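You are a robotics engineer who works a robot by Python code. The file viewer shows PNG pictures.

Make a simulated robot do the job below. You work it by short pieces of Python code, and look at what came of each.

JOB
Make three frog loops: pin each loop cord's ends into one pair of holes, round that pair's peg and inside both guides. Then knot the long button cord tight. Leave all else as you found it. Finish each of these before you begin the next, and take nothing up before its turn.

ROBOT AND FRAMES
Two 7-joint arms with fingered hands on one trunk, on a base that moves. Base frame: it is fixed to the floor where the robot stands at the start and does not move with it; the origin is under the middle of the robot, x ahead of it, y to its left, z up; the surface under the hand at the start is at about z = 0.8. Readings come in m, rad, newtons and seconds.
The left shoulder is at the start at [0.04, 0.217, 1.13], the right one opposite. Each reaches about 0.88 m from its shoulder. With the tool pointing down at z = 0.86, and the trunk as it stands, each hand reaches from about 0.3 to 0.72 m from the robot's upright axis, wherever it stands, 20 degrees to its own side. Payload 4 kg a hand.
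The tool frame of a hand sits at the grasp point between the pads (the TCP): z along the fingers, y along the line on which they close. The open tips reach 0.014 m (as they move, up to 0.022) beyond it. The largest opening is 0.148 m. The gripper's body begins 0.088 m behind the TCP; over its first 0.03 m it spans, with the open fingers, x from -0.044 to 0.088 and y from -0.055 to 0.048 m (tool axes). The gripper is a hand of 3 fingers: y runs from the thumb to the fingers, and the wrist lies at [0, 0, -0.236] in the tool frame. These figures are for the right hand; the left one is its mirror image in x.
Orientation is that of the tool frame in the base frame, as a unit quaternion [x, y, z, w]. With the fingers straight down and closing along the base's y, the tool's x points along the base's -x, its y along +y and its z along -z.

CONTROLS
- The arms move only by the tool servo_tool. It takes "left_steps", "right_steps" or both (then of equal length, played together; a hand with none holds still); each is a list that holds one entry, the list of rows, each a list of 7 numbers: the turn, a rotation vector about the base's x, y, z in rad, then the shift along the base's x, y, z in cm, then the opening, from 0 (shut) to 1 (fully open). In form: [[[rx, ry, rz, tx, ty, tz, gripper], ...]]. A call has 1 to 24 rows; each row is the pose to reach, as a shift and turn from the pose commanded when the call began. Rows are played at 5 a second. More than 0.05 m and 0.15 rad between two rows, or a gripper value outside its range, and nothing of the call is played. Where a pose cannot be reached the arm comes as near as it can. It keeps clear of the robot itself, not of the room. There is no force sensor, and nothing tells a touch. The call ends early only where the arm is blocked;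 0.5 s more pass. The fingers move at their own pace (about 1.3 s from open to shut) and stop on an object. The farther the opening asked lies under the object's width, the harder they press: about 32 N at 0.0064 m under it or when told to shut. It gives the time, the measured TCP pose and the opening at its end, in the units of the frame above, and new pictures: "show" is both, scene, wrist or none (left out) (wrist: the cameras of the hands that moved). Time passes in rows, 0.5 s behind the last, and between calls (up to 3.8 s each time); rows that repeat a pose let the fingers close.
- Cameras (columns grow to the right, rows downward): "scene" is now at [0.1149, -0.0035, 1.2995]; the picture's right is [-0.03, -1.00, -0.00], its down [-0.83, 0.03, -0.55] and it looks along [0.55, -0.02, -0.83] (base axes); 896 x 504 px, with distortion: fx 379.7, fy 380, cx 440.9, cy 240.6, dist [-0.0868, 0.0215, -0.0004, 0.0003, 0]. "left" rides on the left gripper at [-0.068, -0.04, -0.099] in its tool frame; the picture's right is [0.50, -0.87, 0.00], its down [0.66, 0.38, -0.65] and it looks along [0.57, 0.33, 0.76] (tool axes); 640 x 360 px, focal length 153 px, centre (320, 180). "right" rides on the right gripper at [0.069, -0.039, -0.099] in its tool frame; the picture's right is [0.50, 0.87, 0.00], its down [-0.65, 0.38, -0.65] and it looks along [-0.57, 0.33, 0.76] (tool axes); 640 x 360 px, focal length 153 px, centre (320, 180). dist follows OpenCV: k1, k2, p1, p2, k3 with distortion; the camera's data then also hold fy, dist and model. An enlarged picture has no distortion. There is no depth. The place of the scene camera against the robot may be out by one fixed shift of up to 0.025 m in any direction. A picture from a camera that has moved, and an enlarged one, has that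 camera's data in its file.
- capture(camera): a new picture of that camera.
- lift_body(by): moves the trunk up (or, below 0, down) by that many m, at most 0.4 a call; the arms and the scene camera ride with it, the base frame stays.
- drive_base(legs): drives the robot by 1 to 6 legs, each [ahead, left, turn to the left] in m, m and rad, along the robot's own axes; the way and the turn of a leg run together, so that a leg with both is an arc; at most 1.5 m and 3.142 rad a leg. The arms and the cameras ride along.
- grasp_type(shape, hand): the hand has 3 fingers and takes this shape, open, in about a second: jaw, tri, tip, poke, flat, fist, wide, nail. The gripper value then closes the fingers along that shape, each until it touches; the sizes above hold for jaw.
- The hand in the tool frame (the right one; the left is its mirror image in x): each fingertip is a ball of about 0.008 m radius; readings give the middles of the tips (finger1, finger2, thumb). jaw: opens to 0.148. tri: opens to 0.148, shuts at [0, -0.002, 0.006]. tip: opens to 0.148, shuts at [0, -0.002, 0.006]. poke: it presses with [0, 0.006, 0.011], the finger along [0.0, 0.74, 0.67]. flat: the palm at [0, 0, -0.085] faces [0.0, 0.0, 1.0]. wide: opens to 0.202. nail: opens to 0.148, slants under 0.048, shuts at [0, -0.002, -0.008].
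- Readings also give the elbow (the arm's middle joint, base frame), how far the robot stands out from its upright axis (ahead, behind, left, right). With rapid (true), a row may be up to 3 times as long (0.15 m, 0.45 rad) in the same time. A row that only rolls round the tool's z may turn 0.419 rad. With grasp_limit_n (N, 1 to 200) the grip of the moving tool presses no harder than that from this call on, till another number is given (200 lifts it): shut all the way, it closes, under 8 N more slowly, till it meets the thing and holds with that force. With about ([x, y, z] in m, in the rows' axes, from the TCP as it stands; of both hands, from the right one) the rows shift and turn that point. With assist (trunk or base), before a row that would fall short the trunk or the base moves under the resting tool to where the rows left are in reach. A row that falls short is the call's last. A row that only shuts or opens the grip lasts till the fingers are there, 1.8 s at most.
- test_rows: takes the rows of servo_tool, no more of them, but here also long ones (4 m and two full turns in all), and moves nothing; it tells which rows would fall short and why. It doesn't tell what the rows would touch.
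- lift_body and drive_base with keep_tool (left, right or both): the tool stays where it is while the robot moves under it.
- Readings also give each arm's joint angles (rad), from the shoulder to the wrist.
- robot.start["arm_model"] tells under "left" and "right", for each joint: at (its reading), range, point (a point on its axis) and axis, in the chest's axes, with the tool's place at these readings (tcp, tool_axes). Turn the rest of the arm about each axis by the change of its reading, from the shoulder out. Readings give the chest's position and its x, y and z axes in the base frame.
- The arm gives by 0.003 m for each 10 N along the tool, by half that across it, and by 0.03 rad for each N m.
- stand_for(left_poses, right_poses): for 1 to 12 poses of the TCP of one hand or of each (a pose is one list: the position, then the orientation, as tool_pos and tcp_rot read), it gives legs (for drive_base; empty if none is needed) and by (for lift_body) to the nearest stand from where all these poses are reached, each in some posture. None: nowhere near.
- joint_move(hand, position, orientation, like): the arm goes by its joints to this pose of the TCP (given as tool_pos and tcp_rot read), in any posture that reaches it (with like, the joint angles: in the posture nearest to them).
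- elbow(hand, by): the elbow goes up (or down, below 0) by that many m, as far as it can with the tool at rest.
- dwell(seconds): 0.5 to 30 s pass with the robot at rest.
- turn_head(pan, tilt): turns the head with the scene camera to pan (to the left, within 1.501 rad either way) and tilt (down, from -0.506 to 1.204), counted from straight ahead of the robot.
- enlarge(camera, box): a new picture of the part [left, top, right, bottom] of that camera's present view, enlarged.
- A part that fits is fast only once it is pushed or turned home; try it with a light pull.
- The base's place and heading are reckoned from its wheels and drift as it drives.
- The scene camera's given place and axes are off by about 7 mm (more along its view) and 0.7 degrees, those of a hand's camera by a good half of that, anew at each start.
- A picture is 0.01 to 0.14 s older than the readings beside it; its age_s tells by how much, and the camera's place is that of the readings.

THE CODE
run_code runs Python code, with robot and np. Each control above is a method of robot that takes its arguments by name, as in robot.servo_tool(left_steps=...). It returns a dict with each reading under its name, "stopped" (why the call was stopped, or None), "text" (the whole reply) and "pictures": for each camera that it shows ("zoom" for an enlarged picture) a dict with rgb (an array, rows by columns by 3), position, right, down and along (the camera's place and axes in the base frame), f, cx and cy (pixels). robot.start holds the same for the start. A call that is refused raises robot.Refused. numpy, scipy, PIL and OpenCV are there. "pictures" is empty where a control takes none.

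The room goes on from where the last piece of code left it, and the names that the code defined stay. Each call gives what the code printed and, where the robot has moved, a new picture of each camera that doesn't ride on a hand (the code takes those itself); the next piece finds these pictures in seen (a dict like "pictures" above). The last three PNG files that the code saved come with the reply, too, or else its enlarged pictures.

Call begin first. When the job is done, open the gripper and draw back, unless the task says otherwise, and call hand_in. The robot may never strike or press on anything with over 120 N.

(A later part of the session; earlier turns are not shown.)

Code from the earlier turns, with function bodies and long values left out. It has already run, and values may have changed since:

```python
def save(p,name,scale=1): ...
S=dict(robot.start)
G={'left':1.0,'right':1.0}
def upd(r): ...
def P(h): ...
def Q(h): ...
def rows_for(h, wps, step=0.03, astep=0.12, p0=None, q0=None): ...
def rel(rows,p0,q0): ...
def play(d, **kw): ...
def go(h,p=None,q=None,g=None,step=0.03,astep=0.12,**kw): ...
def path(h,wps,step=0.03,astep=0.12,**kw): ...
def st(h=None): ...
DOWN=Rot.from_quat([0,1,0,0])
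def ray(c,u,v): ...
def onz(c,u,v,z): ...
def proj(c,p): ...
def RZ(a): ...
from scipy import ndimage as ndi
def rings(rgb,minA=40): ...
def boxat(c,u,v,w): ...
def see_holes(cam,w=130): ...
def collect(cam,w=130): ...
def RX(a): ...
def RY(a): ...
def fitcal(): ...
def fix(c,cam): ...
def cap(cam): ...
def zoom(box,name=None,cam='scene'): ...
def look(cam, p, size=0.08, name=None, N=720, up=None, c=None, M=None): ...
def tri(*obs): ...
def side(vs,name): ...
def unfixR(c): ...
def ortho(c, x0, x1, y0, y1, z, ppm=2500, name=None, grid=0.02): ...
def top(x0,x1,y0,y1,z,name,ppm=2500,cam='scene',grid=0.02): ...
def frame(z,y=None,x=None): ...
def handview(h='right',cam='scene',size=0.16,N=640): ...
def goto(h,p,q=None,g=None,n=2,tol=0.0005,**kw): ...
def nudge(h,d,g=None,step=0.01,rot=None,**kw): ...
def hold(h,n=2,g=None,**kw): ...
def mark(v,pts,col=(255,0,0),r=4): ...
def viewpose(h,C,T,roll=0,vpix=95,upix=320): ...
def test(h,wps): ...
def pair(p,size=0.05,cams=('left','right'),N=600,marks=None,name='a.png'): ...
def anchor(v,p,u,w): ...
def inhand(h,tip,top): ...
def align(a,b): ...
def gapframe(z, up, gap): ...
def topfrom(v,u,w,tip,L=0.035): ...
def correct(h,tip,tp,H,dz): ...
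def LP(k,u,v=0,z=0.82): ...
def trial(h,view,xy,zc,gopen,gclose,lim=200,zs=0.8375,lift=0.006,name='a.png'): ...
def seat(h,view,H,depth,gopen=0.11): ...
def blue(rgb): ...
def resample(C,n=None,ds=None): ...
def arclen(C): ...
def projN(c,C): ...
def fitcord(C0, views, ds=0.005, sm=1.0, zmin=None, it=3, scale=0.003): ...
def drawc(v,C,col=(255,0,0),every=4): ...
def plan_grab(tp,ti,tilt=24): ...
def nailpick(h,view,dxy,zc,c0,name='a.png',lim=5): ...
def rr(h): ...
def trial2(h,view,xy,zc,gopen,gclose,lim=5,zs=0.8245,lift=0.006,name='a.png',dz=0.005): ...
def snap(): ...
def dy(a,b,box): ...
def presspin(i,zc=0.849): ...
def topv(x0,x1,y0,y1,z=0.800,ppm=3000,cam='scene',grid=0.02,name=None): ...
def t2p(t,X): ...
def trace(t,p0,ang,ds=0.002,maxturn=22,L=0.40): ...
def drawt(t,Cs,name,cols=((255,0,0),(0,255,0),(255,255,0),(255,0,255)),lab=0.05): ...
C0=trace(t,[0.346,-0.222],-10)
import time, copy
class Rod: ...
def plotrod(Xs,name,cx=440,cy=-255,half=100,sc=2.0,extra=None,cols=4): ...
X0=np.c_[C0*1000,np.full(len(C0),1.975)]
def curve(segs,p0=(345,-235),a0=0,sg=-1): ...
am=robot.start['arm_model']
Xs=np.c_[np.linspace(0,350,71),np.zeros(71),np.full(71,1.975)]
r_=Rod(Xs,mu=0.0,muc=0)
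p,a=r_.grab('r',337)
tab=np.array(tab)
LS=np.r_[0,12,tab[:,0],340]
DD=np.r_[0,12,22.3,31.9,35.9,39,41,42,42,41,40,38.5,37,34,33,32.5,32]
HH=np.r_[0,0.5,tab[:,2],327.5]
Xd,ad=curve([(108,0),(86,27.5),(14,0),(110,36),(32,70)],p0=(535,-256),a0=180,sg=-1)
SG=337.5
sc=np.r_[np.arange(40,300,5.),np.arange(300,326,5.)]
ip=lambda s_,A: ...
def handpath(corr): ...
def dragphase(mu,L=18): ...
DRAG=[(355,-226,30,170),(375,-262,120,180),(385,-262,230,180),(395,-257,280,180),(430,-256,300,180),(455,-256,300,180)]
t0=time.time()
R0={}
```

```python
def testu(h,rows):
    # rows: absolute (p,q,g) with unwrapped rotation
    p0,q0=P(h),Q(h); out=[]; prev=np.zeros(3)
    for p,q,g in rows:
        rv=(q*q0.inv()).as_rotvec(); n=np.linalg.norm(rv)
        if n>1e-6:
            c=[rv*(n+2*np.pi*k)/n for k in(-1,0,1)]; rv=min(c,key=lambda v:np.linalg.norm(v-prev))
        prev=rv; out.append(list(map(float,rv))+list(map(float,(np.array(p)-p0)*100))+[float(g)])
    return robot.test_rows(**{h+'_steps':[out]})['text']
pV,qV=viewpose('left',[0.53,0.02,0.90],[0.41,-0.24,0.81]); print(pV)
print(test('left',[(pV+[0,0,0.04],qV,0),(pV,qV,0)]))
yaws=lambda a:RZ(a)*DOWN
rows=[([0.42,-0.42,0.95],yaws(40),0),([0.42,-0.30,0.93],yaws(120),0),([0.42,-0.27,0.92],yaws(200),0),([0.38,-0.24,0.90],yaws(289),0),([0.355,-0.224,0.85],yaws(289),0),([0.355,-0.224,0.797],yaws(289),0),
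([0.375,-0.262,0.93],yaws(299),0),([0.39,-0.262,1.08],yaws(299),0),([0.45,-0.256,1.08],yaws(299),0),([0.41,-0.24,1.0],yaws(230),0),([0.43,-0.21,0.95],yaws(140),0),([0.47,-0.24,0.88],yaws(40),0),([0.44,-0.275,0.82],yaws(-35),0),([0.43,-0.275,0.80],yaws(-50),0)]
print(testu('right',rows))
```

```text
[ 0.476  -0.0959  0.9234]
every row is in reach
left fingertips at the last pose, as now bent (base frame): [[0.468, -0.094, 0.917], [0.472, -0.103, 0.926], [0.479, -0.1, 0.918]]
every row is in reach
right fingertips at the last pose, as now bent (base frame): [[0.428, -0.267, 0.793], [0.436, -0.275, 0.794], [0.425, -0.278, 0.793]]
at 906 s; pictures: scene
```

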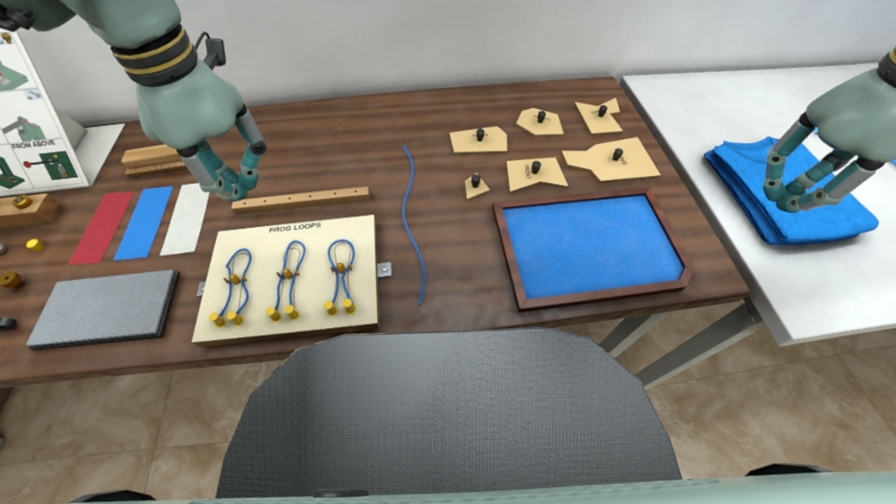

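```python
pV,qV=viewpose('left',[0.53,0.03,0.93],[0.41,-0.24,0.81])
path('left',[(pV+[0,0,0.04],qV,0),(pV,qV,0)])
path('right',[([0.42,-0.45,0.97],yaws(60),0),([0.42,-0.32,0.95],yaws(160),0),([0.40,-0.27,0.93],yaws(260),0),([0.38,-0.25,0.92],yaws(289),0)])
upd(robot.grasp_type(shape='nail',hand='right')); G['right']=1
hold('right',2,0.08)
Cb=resample(C0,ds=0.001); pB=np.r_[Cb[12],0.0]; dB=Cb[4]-Cb[20]; print(pB,np.degrees(np.arctan2(dB[1],dB[0])))
goto('right',[pB[0],pB[1],0.83],yaws(289)); st(); print(S['right_fingertips'])
pair(pB+[0,0,0.81],0.09,('left','right'),N=600,name='a.png')
```

```text
[ 0.3545 -0.2236  0.    ] 168.18750022312207
left [ 0.4778 -0.0837  0.9413] [ 0.6576 -0.5866  0.1489  0.4487] w 0.0 j [1.415, 0.841, -1.522, 1.41, -1.182, 1.669, 0.033] el [0.3012, 0.2156, 1.0985]
right [ 0.3553 -0.2218  0.8285] [ 0.581   0.8139 -0.002   0.002 ] w 0.0118 j [1.634, 0.117, -1.895, 2.009, -2.093, 1.499, -2.005] el [0.4057, -0.481, 1.1537]
t 927.3
[[0.0118, 0.0063, -0.0075], [-0.0119, 0.0065, -0.0084], [0.0006, -0.0147, -0.0082]]
at 927 s; pictures: scene, a.png
```

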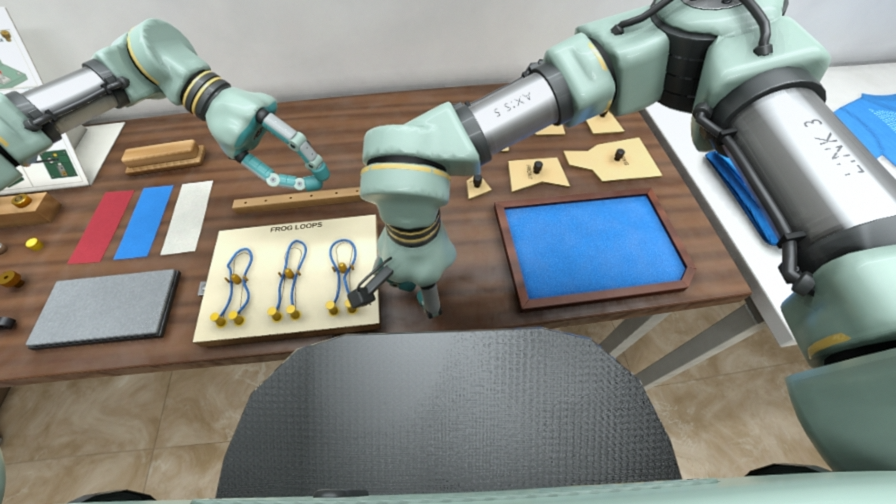

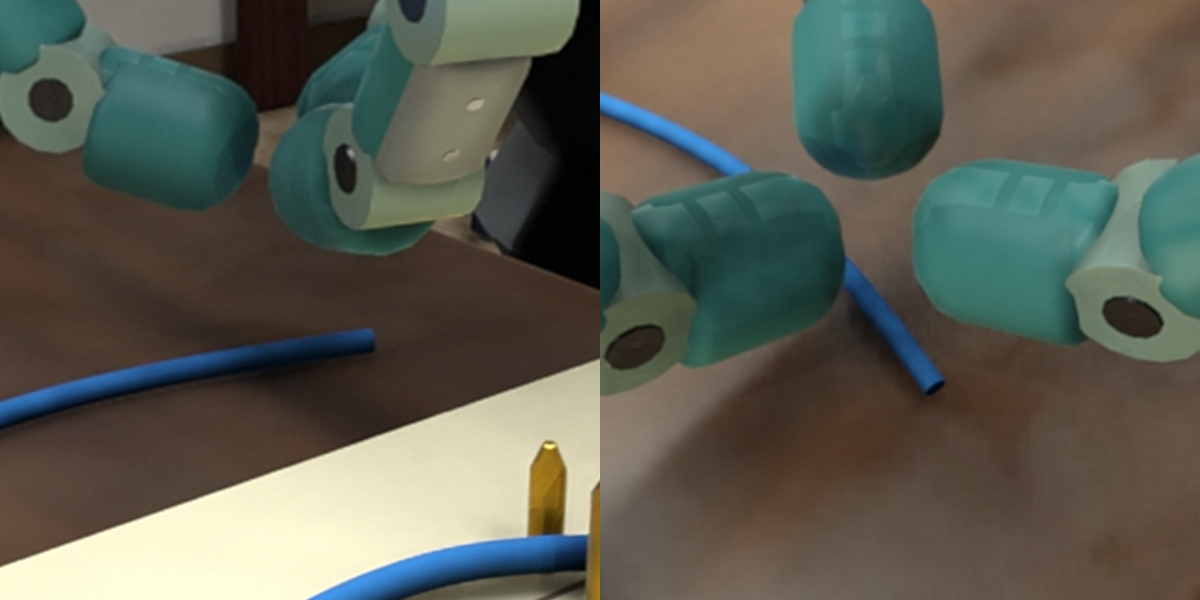

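```python
vl=look('left',pB+[0,0,0.81],0.09,N=600); vr=look('right',pB+[0,0,0.81],0.09,N=600)
print(tri((vl,374,340),(vr,335,387)))
print(onz(vr,335,387,0.80),onz(vr,270,297,0.80),onz(vr,100,147,0.80))
hold('right',2,0.09)
u79=np.array([np.cos(np.radians(79)),np.sin(np.radians(79)),0])
goto('right',pB-0.003*u79+[0,0,0.806],yaws(289),step=0.008); print(P('right'))
pair(pB+[0,0,0.802],0.06,('left','right'),N=600,name='a.png')
```

```text
(array([ 0.3434, -0.2199,  0.8022]), [0.1, 0.1])
[ 0.3441 -0.2207  0.8   ] [ 0.3631 -0.2252  0.8   ] [ 0.409  -0.2263  0.8   ]
[ 0.3527 -0.2269  0.8057]
at 930 s; pictures: scene, a.png
```

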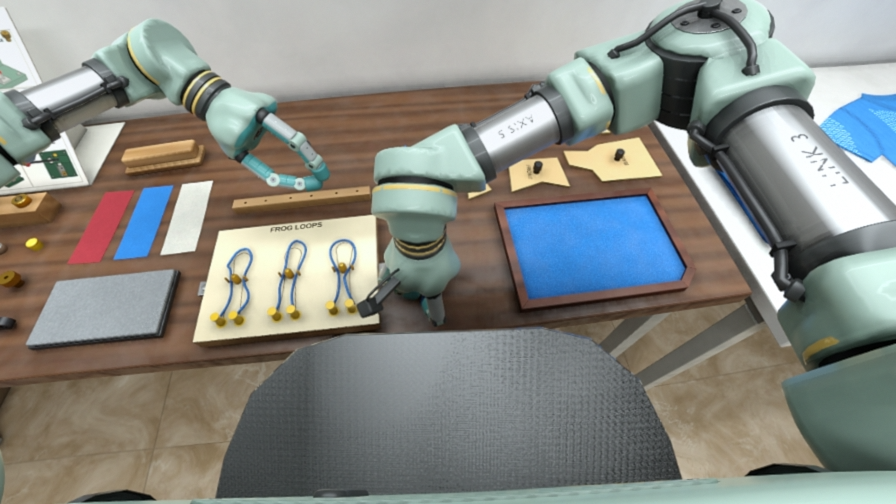

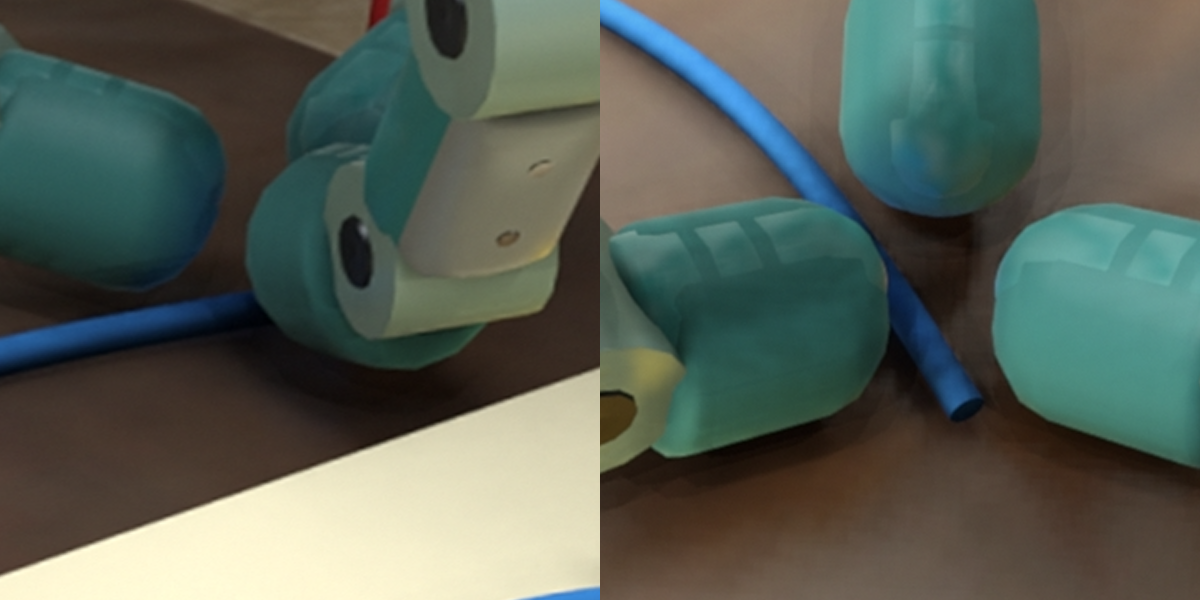

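```python
def npick(h,dxy=(0,0),zc=0.7972,lim=5,cams=('left','right'),name='a.png',lift=0.010,gc=0.0,size=0.07):
    if np.any(dxy): nudge(h,[dxy[0],dxy[1],0],step=0.005)
    nudge(h,[0,0,zc-P(h)[2]],step=0.003); c0=P(h)+[0,0,0.006]; print('down',P(h))
    hold(h,5,gc,grasp_limit_n=lim); print('shut',P(h),S[h+'_fingertips']); vs=[look(c,c0,size,N=420) for c in cams]
    nudge(h,[0,0,lift],step=0.002); print('lift',P(h),S[h+'_fingertips']); vs+=[look(c,c0,size,N=420) for c in cams]
    side(vs,name)
npick('right',(0.003,0.0005))
```

```text
down [ 0.3562 -0.2252  0.7997]
shut [ 0.356  -0.2259  0.8002] [[0.0071, 0.0043, -0.0075], [-0.0068, 0.0038, -0.0072], [-0.0002, -0.0078, -0.0067]]
lift [ 0.3554 -0.2258  0.808 ] [[0.0071, 0.0043, -0.0075], [-0.0068, 0.0038, -0.0072], [0.0, -0.0071, -0.0075]]
at 935 s; pictures: scene, a.png
```

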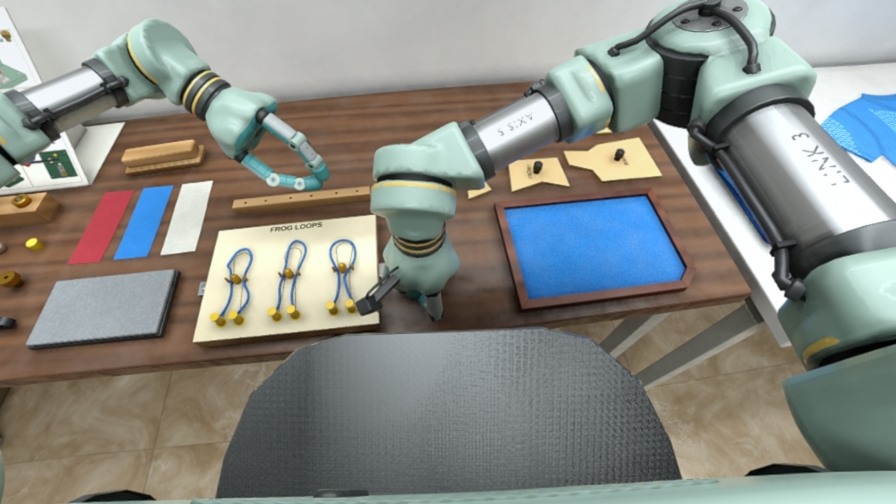

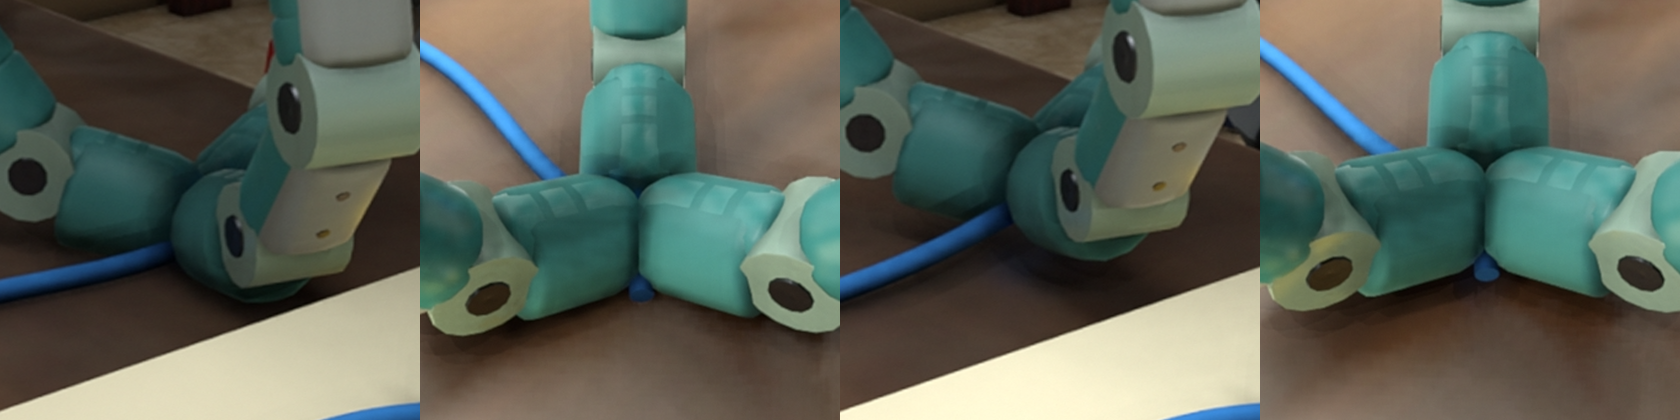

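```python
path('right',[([0.357,-0.228,0.828],yaws(285),0.0)],step=0.004)
v1=look('left',[0.39,-0.23,0.815],0.14,N=600)
path('right',[([0.375,-0.255,0.918],yaws(275),0.0)],step=0.008)
v2=look('left',[0.43,-0.24,0.86],0.26,N=600)
side([v1,v2],'a.png'); print(P('right'))
```

```text
[ 0.3742 -0.2563  0.9184]
at 939 s; pictures: scene, a.png
```

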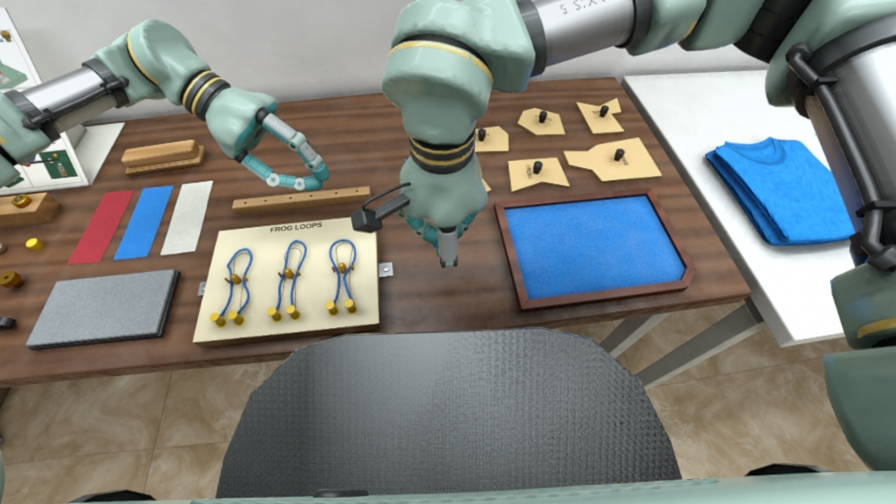

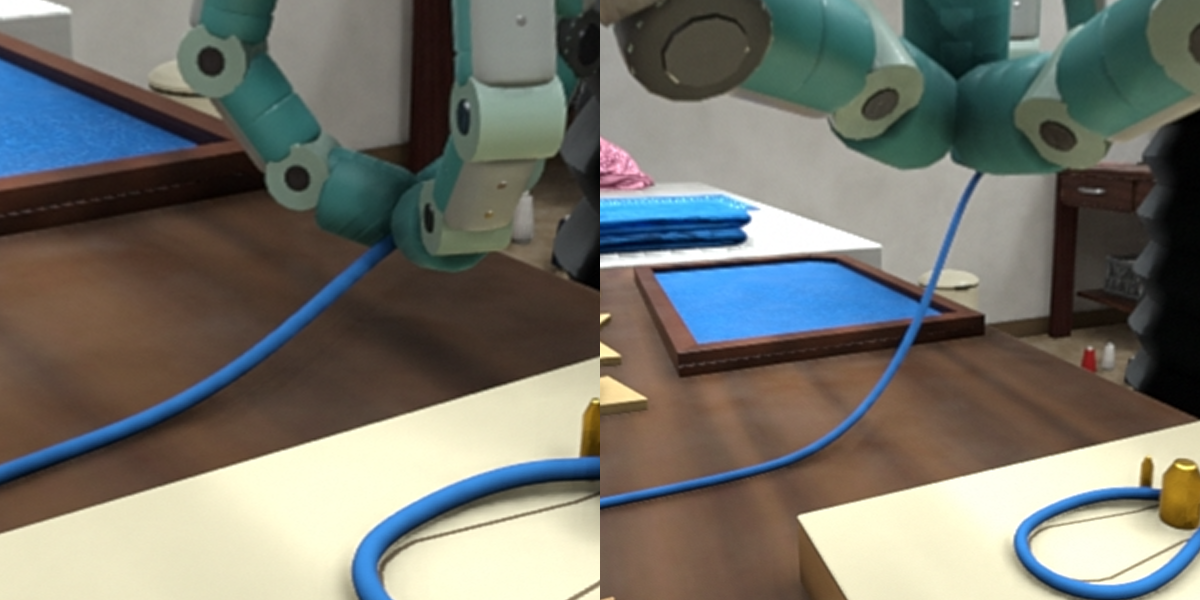

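```python
def simview(v,X,col=(255,0,0)):
    W=np.array(X,float)/1000+[0,0,0.798]; return drawc(v,W,col,every=1000)
DRAG=[(357,-228,31,190),(375,-255,121,185)]
RS={mu:dragphase(mu) for mu in (0.4,0.8)}
v1=look('left',[0.50,-0.23,0.85],0.42,N=900,M=500)
for mu,c in zip(RS,((255,0,0),(0,255,0))): v1=simview(v1,RS[mu].X,c)
path('right',[([0.388,-0.268,1.028],yaws(275),0.0)],step=0.01)
for mu in RS: RS[mu].move('r',(388,-268,231),185,step=3)
v2=look('left',[0.50,-0.23,0.85],0.42,N=900,M=500)
for mu,c in zip(RS,((255,0,0),(0,255,0))): v2=simview(v2,RS[mu].X,c)
side([v1,v2],'a.png'); st('right'); save(cap('right'),'b.png',1.5)
```

```text
right [ 0.3888 -0.2646  1.0284] [0.677 0.736 0.001 0.   ] w 0.0 j [1.979, 0.298, -1.644, 1.958, -1.747, 1.773, -2.143] el [0.3717, -0.5439, 1.2802]
t 941.9
at 942 s; pictures: scene, a.png, b.png
```

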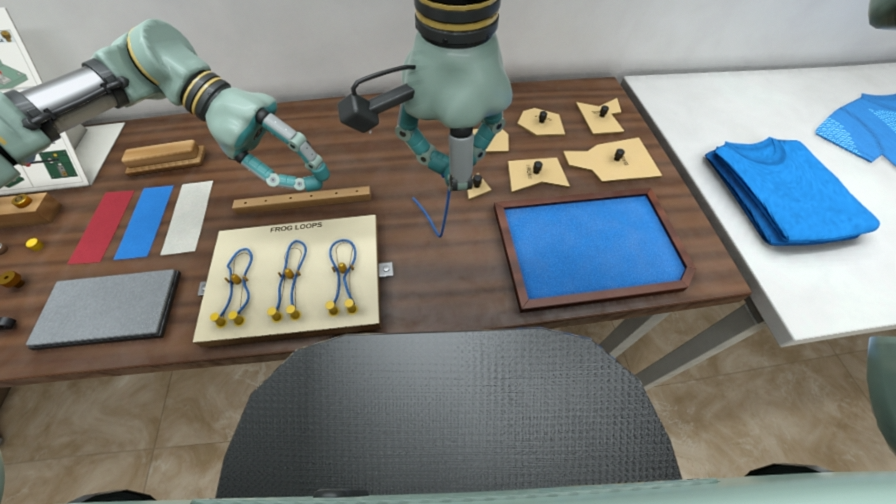

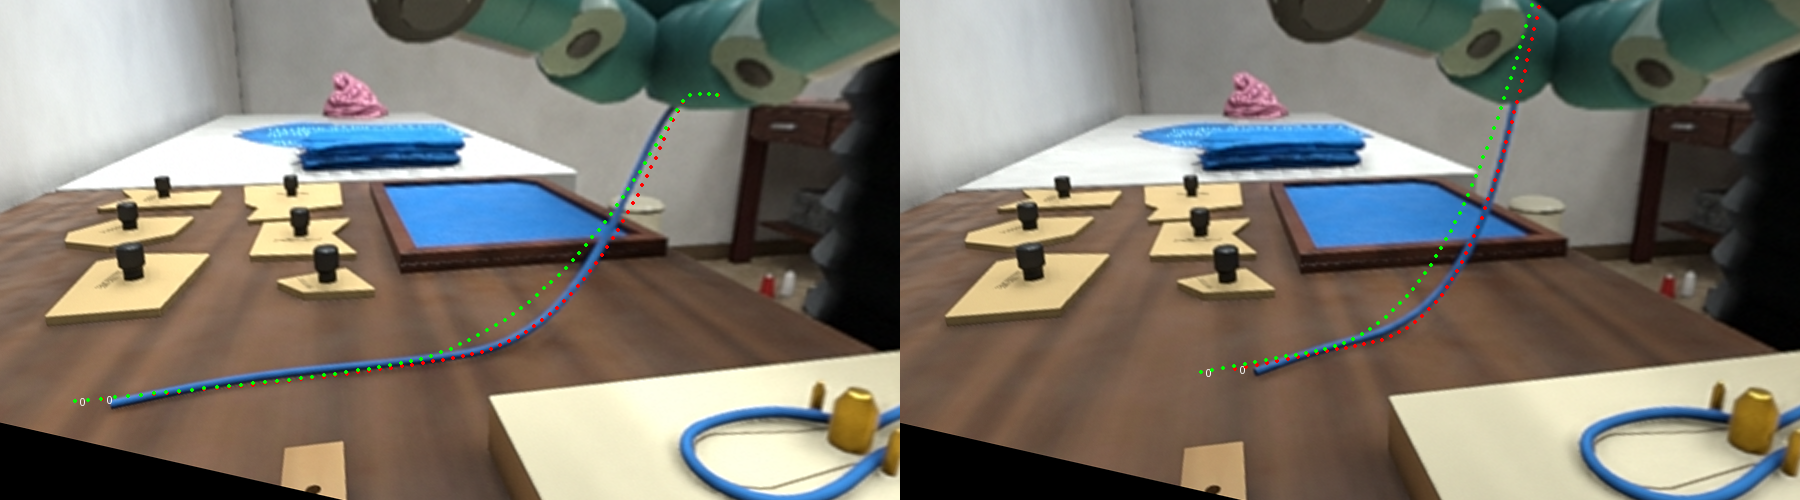

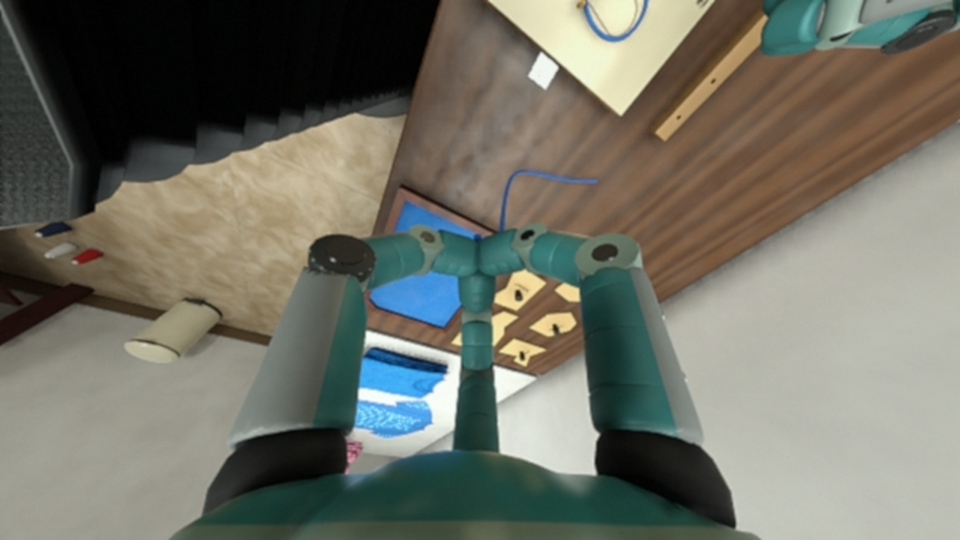

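```python
W=lambda X: np.array(X,float)/1000+[0,0,0.798]
MM=lambda C: (np.array(C,float)-[0,0,0.798])*1000
Xi=W(RS[0.4].X)
va=look('scene',[0.47,-0.24,0.84],0.22,N=600); vb=look('right',[0.47,-0.24,0.83],0.24,N=600); vc=look('left',[0.47,-0.24,0.85],0.24,N=600)
Cf=fitcord(Xi[2:34],[va,vb,vc],zmin=0.7995)
side([drawc(v,Cf) for v in (va,vb,vc)],'a.png'); print(np.round(MM(Cf)[::3],1))
tt=topv(0.44,0.58,-0.28,-0.18,ppm=3000); Ct=trace(tt,[0.535,-0.217],200); print(Ct[0])
from scipy.spatial import cKDTree
DRAG=[(357,-228,31,190),(375,-255,121,185),(388,-266,231,185)]
for L in (16,19,22):
  for mu in (0.3,0.42,0.55):
    r_=dragphase(mu,L); d=cKDTree(resample(r_.X,ds=0.5)).query(MM(Cf))[0]; print(L,mu,r_.X[0].round(1),d.mean().round(1),d.max().round(1))
```

```text
[[ 542.  -208.7    3.8]
 [ 529.5 -216.7    4.1]
 [ 516.8 -224.5    4.1]
 [ 503.7 -231.6    4.1]
 [ 490.1 -237.5    4.3]
 [ 476.3 -242.5    6.8]
 [ 463.2 -246.2   12.9]
 [ 451.9 -248.8   22.1]
 [ 442.2 -251.    33.1]
 [ 434.1 -252.7   45.5]
 [ 428.1 -253.7   59.1]]
[ 0.5432 -0.2114]
16 0.3 [ 547.9 -214.7    2. ] 5.9 9.1
16 0.42 [ 555.3 -213.8    2. ] 3.5 8.8
16 0.55 [ 561.3 -213.2    2. ] 5.1 9.8
19 0.3 [ 549.3 -214.4    2. ] 5.2 7.7
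19 0.42 [ 556.4 -213.5    2. ] 3.5 8.9
19 0.55 [ 562.3 -213.     2. ] 5.5 9.9
22 0.3 [ 550.8 -214.     2. ] 4.3 7.9
22 0.42 [ 557.7 -213.2    2. ] 3.8 9.1
22 0.55 [ 563.4 -212.7    2. ] 6.2 10.1
at 942 s; pictures: a.png
```

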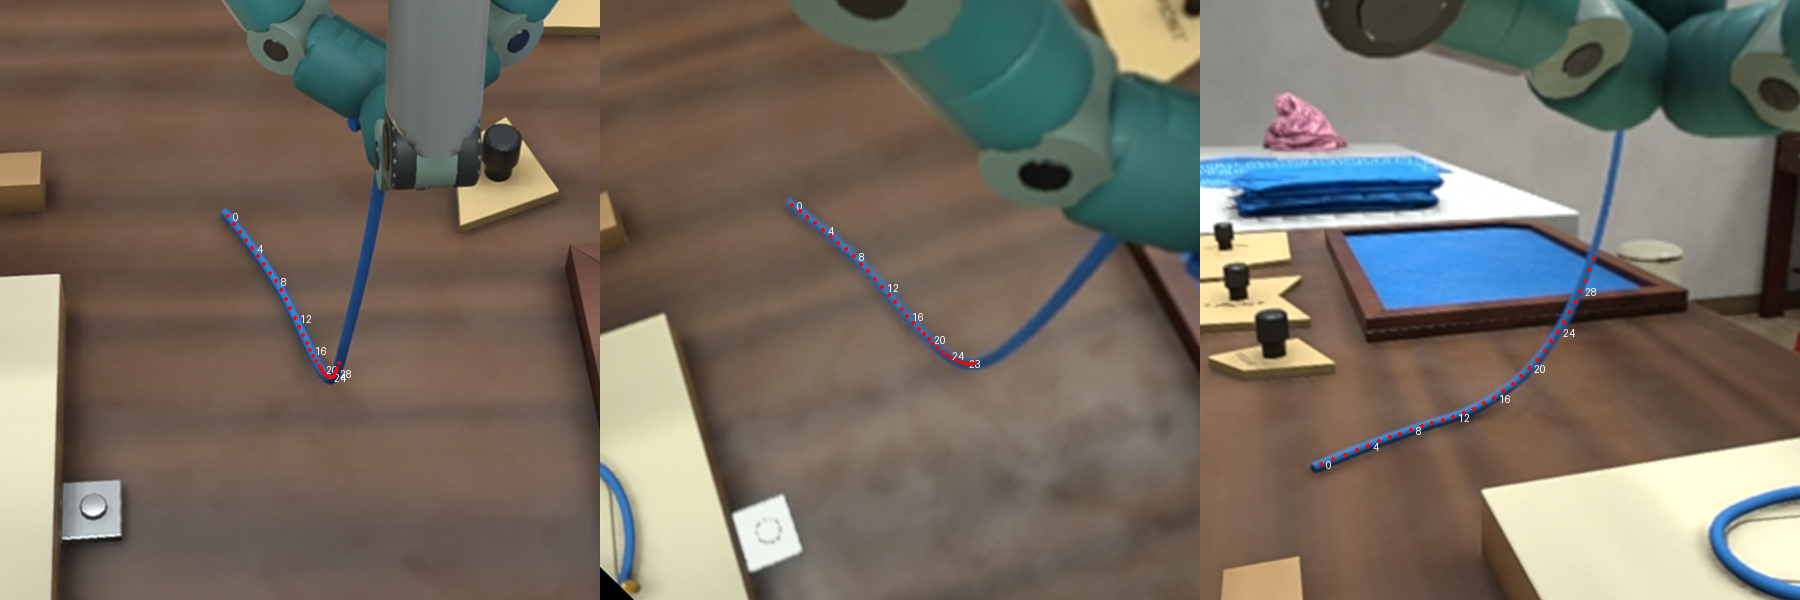

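```python
SG=335.
def state_now(mu=0.42,L=20):
    C=MM(Cf); C[:,1]-=1.0; C[:,2]=np.maximum(C[:,2]-2,1.98); tip=C[0]+(C[0]-C[2])/10*3
    ph=MM(P('right'))+[0,0,4]
    C=np.r_[[tip],C,[ph+[8,0,-6]],[ph],[ph+[-15,0,0]]]
    print('len',arclen(C)[-1]); C=resample(C,n=71)
    r_=Rod(C,mu=mu,muc=0.5,L=L,l=arclen(C)[-1]/70); r_.l=5.0
    r_.grab('r',SG); i=r_.grips['r'][0]; r_.grips['r']=(i,ph,np.array([np.cos(np.radians(185)),np.sin(np.radians(185)),0]))
    for k in range(15): r_.step()
    return r_
RN=state_now(); print(RN.X[[0,7,13,16,20]].round(1),RN.grips)
def target(R1=29,st_=10,R2=36,s1=108):
    return curve([(30,0),(50,150),(s1-80,200),(np.pi*R1,R1),(st_,0),(105,R2),(350-s1-np.pi*R1-st_-105,60)],p0=RN.X[0,:2],a0=212,sg=-1)
Xd,ad=target(); print(len(Xd),Xd[[35,65,80,-1]].round(1),ad[-1])
sc=np.r_[np.arange(80,326,5.)]
def handpath(corr):
    ls=SG+2.5-sc; d=np.interp(ls,LS,DD)*1.05; z=np.interp(ls,LS,HH)+2
    xy=ip(sc+d,Xd)[:,:2]+corr
    z=z+np.interp(sc,[240,275,300,325],[-2,2,3,1.0])
    yaw=np.maximum(np.interp(np.minimum(sc+d+10,SG),np.arange(len(ad)),ad),-140)
    return np.c_[xy,z,yaw]
def deploy(r0,hp,rel_=True):
    r_=copy.deepcopy(r0)
    for w in hp: r_.move('r',w[:3],w[3],step=3)
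    Xa=r_.X.copy()
    if rel_: r_.free('r',20)
    return r_,Xa
corr=np.zeros((len(sc),2)); out=[]; t0=time.time()
for it in range(8):
    hp=handpath(corr); r_,Xa=deploy(RN,hp); out.append(Xa)
    err=ip(np.minimum(sc+15,335),Xd)[:,:2]-ip(np.minimum(sc+15,335)/5,Xa)[:,:2]
    print(it,np.linalg.norm(err,axis=1).mean().round(1),round(time.time()-t0)); corr+=0.7*ndi.gaussian_filter1d(err,2,axis=0,mode='nearest')
plotrod(out[:3]+out[-4:]+[r_.X],'a.png',cx=470,cy=-230,half=90,extra=np.r_[Xd[::4],hp[:,:3]])
```

```text
len 351.32378843545365
[[ 535.9 -213.4    2. ]
 [ 504.  -227.9    2. ]
 [ 476.2 -239.2    2. ]
 [ 462.1 -244.2    2.4]
 [ 444.3 -249.8    9.2]] {'r': (67, array([ 388.8, -264.6,  234.4]), array([-0.9962, -0.0872,  0.    ]))}
351 [[ 506.1 -231.8    2. ]
 [ 478.8 -244.1    2. ]
 [ 464.4 -248.2    2. ]
 [ 420.5 -264.3    2. ]] -196.4003649361803
0 6.7 1
1 3.1 2
2 1.9 3
3 1.3 4
4 1.0 6
5 0.9 7
6 0.9 8
7 0.8 9
at 942 s; pictures: a.png
```

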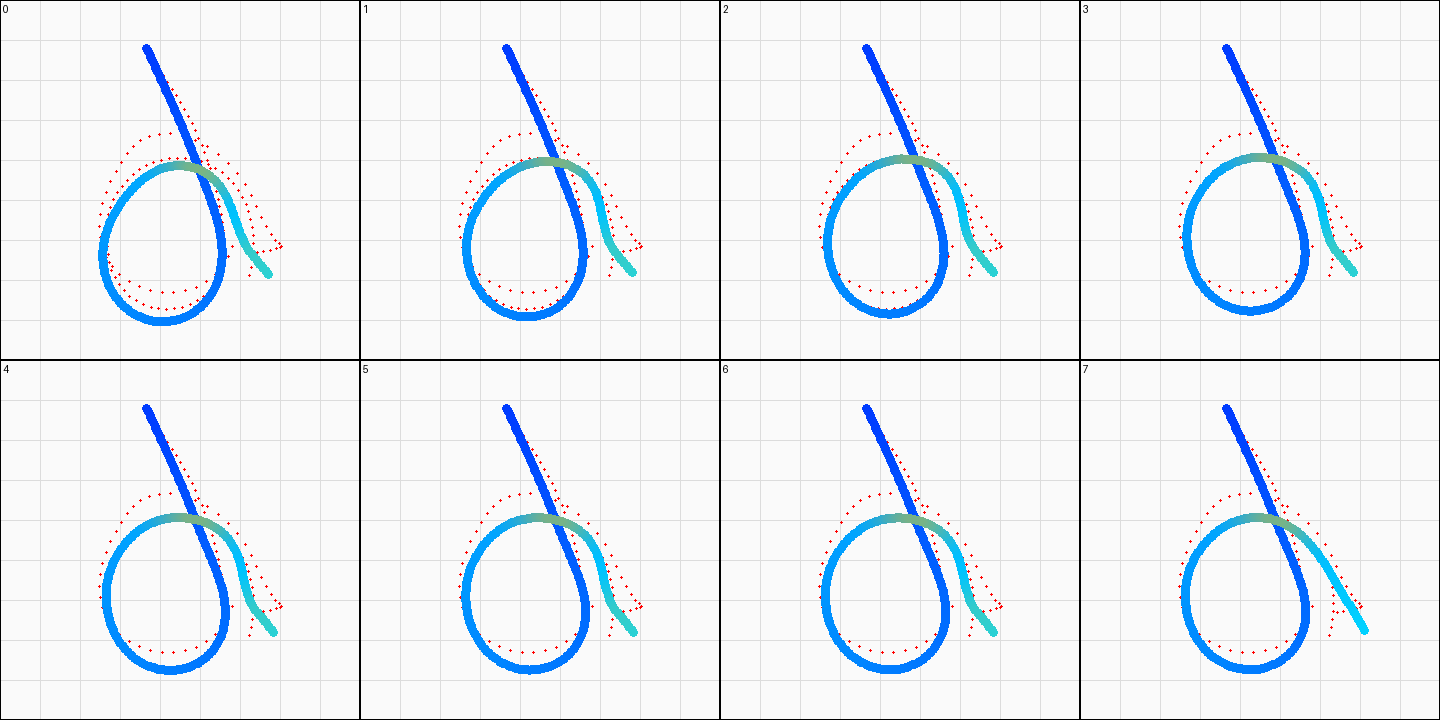

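```python
RD=copy.deepcopy(r_); out=[]
def layover(r0,sg,d,dyaw,lift=10):
    r_=copy.deepcopy(r0); p,a=r_.grab('r',sg); d=np.array(d,float)
    r_.move('r',p+[0,0,lift]); r_.move('r',p+np.r_[d,lift],a+dyaw); r_.move('r',p+np.r_[d,1]); Xa=r_.X.copy(); r_.free('r',25); return r_,Xa
for sg,d,dy in [(125,(-5,-50),30),(135,(-3,-58),40),(135,(-10,-58),20),(145,(0,-70),50)]:
    q,Xa=layover(RD,sg,d,dy); out.append(Xa)
    out.append(q.X)
plotrod(out[0::2]+out[1::2],'a.png',cx=460,cy=-245,half=90,extra=RD.X)
```

```text
at 942 s; pictures: a.png
```

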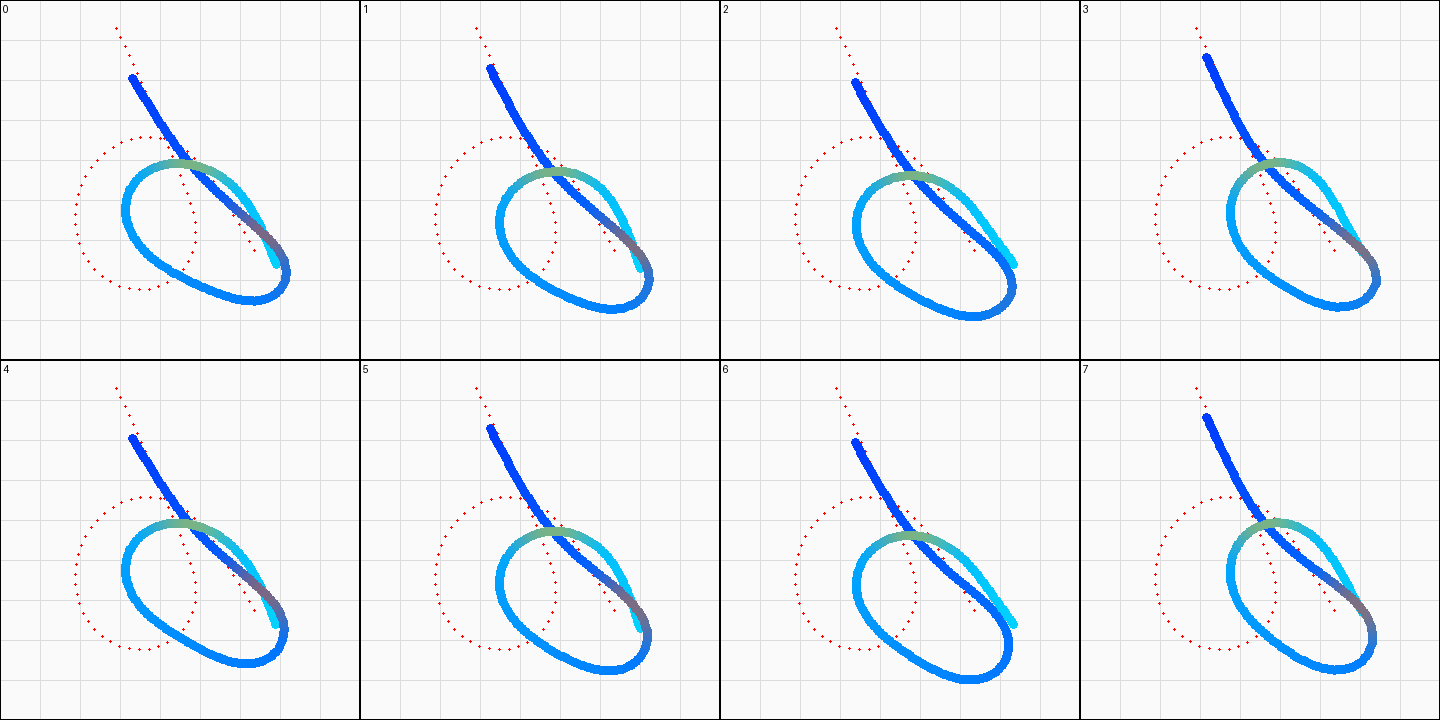

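```python
def crossings(X):
    s=arclen(X); out=[]
    a=X[:-1]; u=np.diff(X,axis=0); I,J=np.triu_indices(len(a),3)
    cr=lambda p,q:p[:,0]*q[:,1]-p[:,1]*q[:,0]
    den=cr(u[I],u[J])+1e-12; w=a[J]-a[I]; p=cr(w,u[J])/den; q=cr(w,u[I])/den
    for k in np.nonzero((p>=0)&(p<1)&(q>=0)&(q<1))[0]:
        i,j=I[k],J[k]; out.append((round(s[i]+p[k]*(s[i+1]-s[i])),round(s[j]+q[k]*(s[j+1]-s[j])),bool(a[j,2]+q[k]*u[j,2]>a[i,2]+p[k]*u[i,2])))
    return sorted(out,key=lambda c:c[1])
def score2(X):
    c=crossings(X)
    if len(c) not in(2,3) or not c[0][2] or any(k[2] for k in c[1:]): return -1,c
    Y=resample(X,ds=1.); lo=c[1][1]; hi=c[2][1] if len(c)==3 else len(Y)-10
    if hi<=lo: return 0,c
    return cKDTree(Y[:c[0][1]-10,:2]).query(Y[lo:hi,:2])[0].max(),c
res=[]; t0=time.time(); rng=np.random.default_rng(0)
for k in range(60):
    sg=rng.uniform(105,150); d=(rng.uniform(0,45),rng.uniform(-70,-35)); dy=rng.uniform(0,80); lf=rng.uniform(8,20)
    q,Xa=layover(RD,sg,d,dy,lf); sco,c=score2(q.X); res.append((sco,round(sg),np.round(d),round(dy),round(lf),c,q.X))
res.sort(key=lambda r:-r[0]); print(time.time()-t0)
for r in res[:10]: print(np.round(r[0],1),r[1:6])
plotrod([r[-1] for r in res[:8]],'a.png',cx=460,cy=-245,half=90,extra=RD.X)
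```

```text
45.4193696975708
20.5 (138, array([ 38., -65.]), 56, 18, [(61, 278, True), (90, 308, False)])
20.0 (114, array([ 24., -52.]), 7, 20, [(50, 273, True), (75, 299, False), (150, 343, False)])
19.8 (134, array([ 22., -64.]), 54, 12, [(61, 278, True), (94, 314, False)])
19.6 (132, array([ 43., -67.]), 40, 17, [(61, 277, True), (87, 305, False), (167, 347, False)])
19.5 (134, array([ 12., -69.]), 1, 18, [(55, 279, True), (88, 313, False)])
19.2 (120, array([ 45., -59.]), 15, 19, [(57, 274, True), (82, 300, False), (160, 342, False)])
19.2 (124, array([ 39., -67.]), 57, 17, [(59, 276, True), (85, 302, False), (159, 344, False)])
18.8 (123, array([  9., -67.]), 46, 12, [(55, 280, True), (87, 314, False)])
18.6 (136, array([ 18., -65.]), 58, 14, [(61, 278, True), (97, 318, False)])
17.9 (133, array([ 42., -55.]), 76, 14, [(61, 278, True), (95, 312, False)])
at 942 s; pictures: a.png
```

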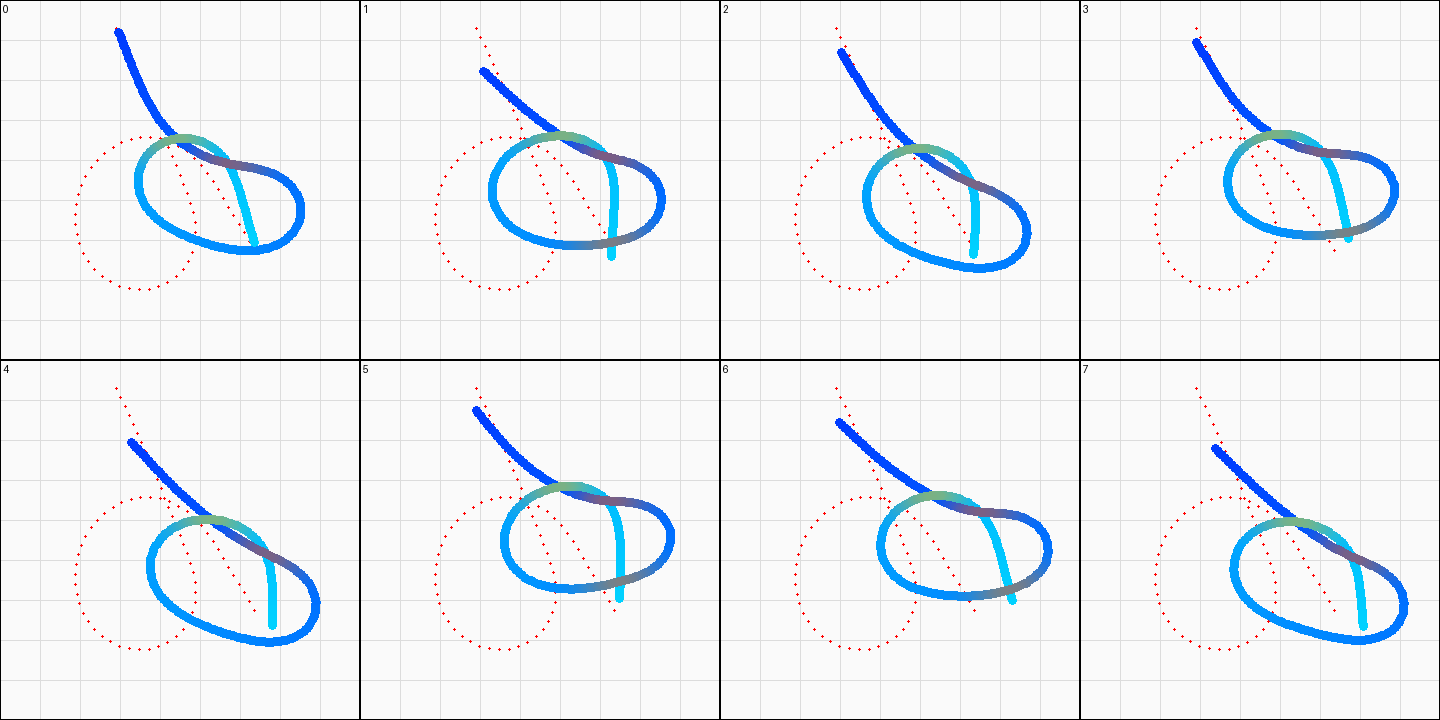

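```python
nudge('left',[0.0,0.045,0.01],step=0.02)
OFF=np.array([7,4,-2.])
def exe(h,wps,g=0.0,step=0.008,**kw):
    return path(h,[(W(np.array(w[:3])+OFF),yaws(w[3]+90),g) for w in wps],step=step,astep=0.12,**kw)
print(np.round(hp[::4],0))
RM=copy.deepcopy(RN)
def stage(i0,i1,name='a.png'):
    exe('right',hp[i0:i1])
    for w in hp[i0:i1]: RM.move('r',w[:3],w[3],step=3)
    c0=[0.465,-0.235,0.81]
    vs=[simview(look(c,c0,0.2,N=600,up=np.array([1.,0,0]) if c!='left' else None),RM.X+OFF*[1,1,0]) for c in('scene','right','left')]
    side(vs,name); st('right')
stage(0,17)
```

```text
[[ 437. -256.  245.  152.]
 [ 419. -243.  225.  111.]
 [ 414. -221.  205.   71.]
 [ 423. -200.  183.   29.]
 [ 441. -190.  161.    3.]
 [ 464. -193.  140.  -27.]
 [ 483. -204.  120.  -60.]
 [ 493. -220.  100.  -94.]
 [ 487. -244.   80. -127.]
 [ 468. -263.   62. -140.]
 [ 447. -273.   39. -140.]
 [ 437. -281.   15. -140.]
 [ 434. -272.    5. -140.]]
right [ 0.4496 -0.1877  0.9538] [ 0.7263 -0.6873  0.      0.001 ] w 0.0 j [1.655, 0.075, -1.525, 1.606, -2.14, 1.981, 0.833] el [0.4037, -0.4641, 1.1774]
t 953.0
at 953 s; pictures: scene, a.png
```

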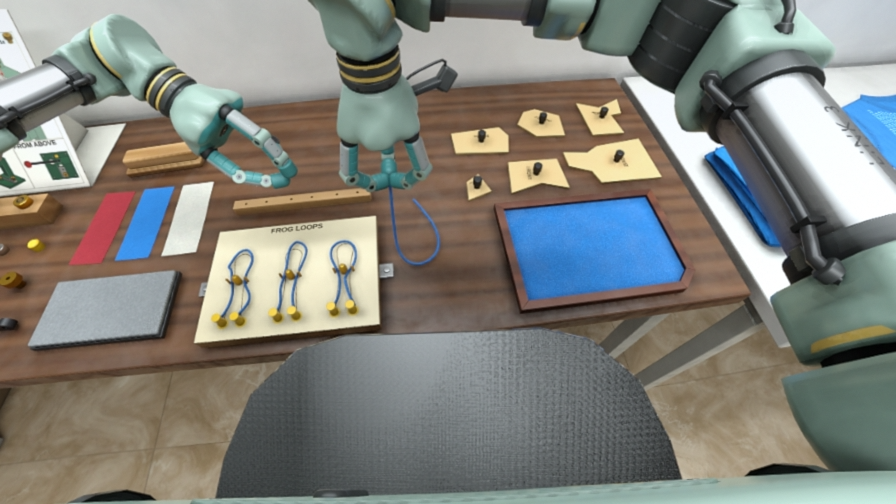

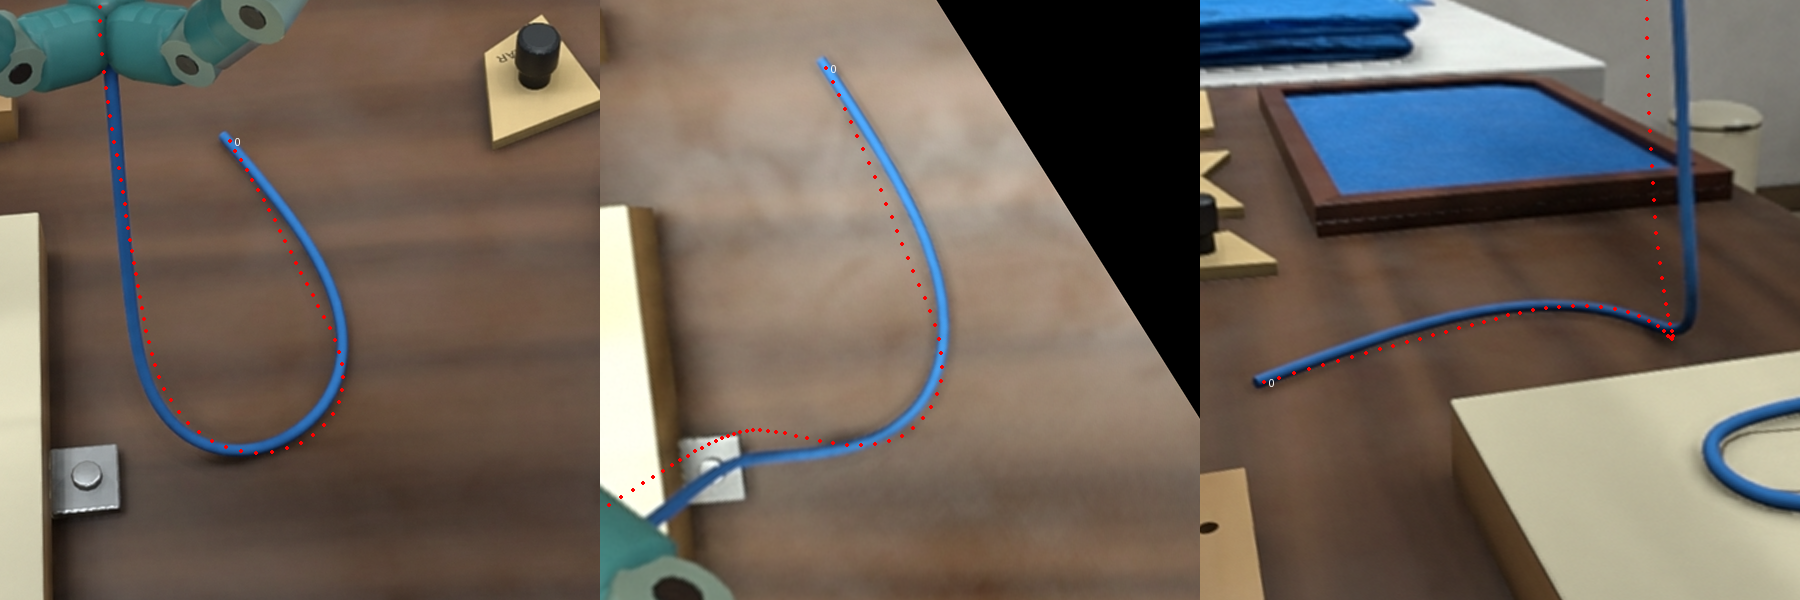

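```python
hp0=hp.copy()
lead=np.interp(np.arange(len(hp)),[16,20,38,44],[0,5,5,0])
hpr=hp.copy(); hpr[:,0]+=lead*np.cos(np.radians(hp[:,3])); hpr[:,1]+=lead*np.sin(np.radians(hp[:,3]))
def stage(i0,i1,name='a.png'):
    exe('right',hpr[i0:i1])
    for w in hp[i0:i1]: RM.move('r',w[:3],w[3],step=3)
    c0=[0.465,-0.235,0.81]
    vs=[simview(look(c,c0,0.2,N=600,up=np.array([1.,0,0]) if c!='left' else None),RM.X+OFF*[1,1,0]) for c in('scene','right','left')]
    side(vs,name); st('right')
stage(17,35)
```

```text
right [ 0.4802 -0.2539  0.8702] [ 0.421  0.907 -0.001  0.   ] w 0.0 j [1.288, 0.208, -1.272, 1.648, -2.677, 2.293, 2.969] el [0.3911, -0.5146, 1.0461]
t 960.9
at 961 s; pictures: scene, a.png
```

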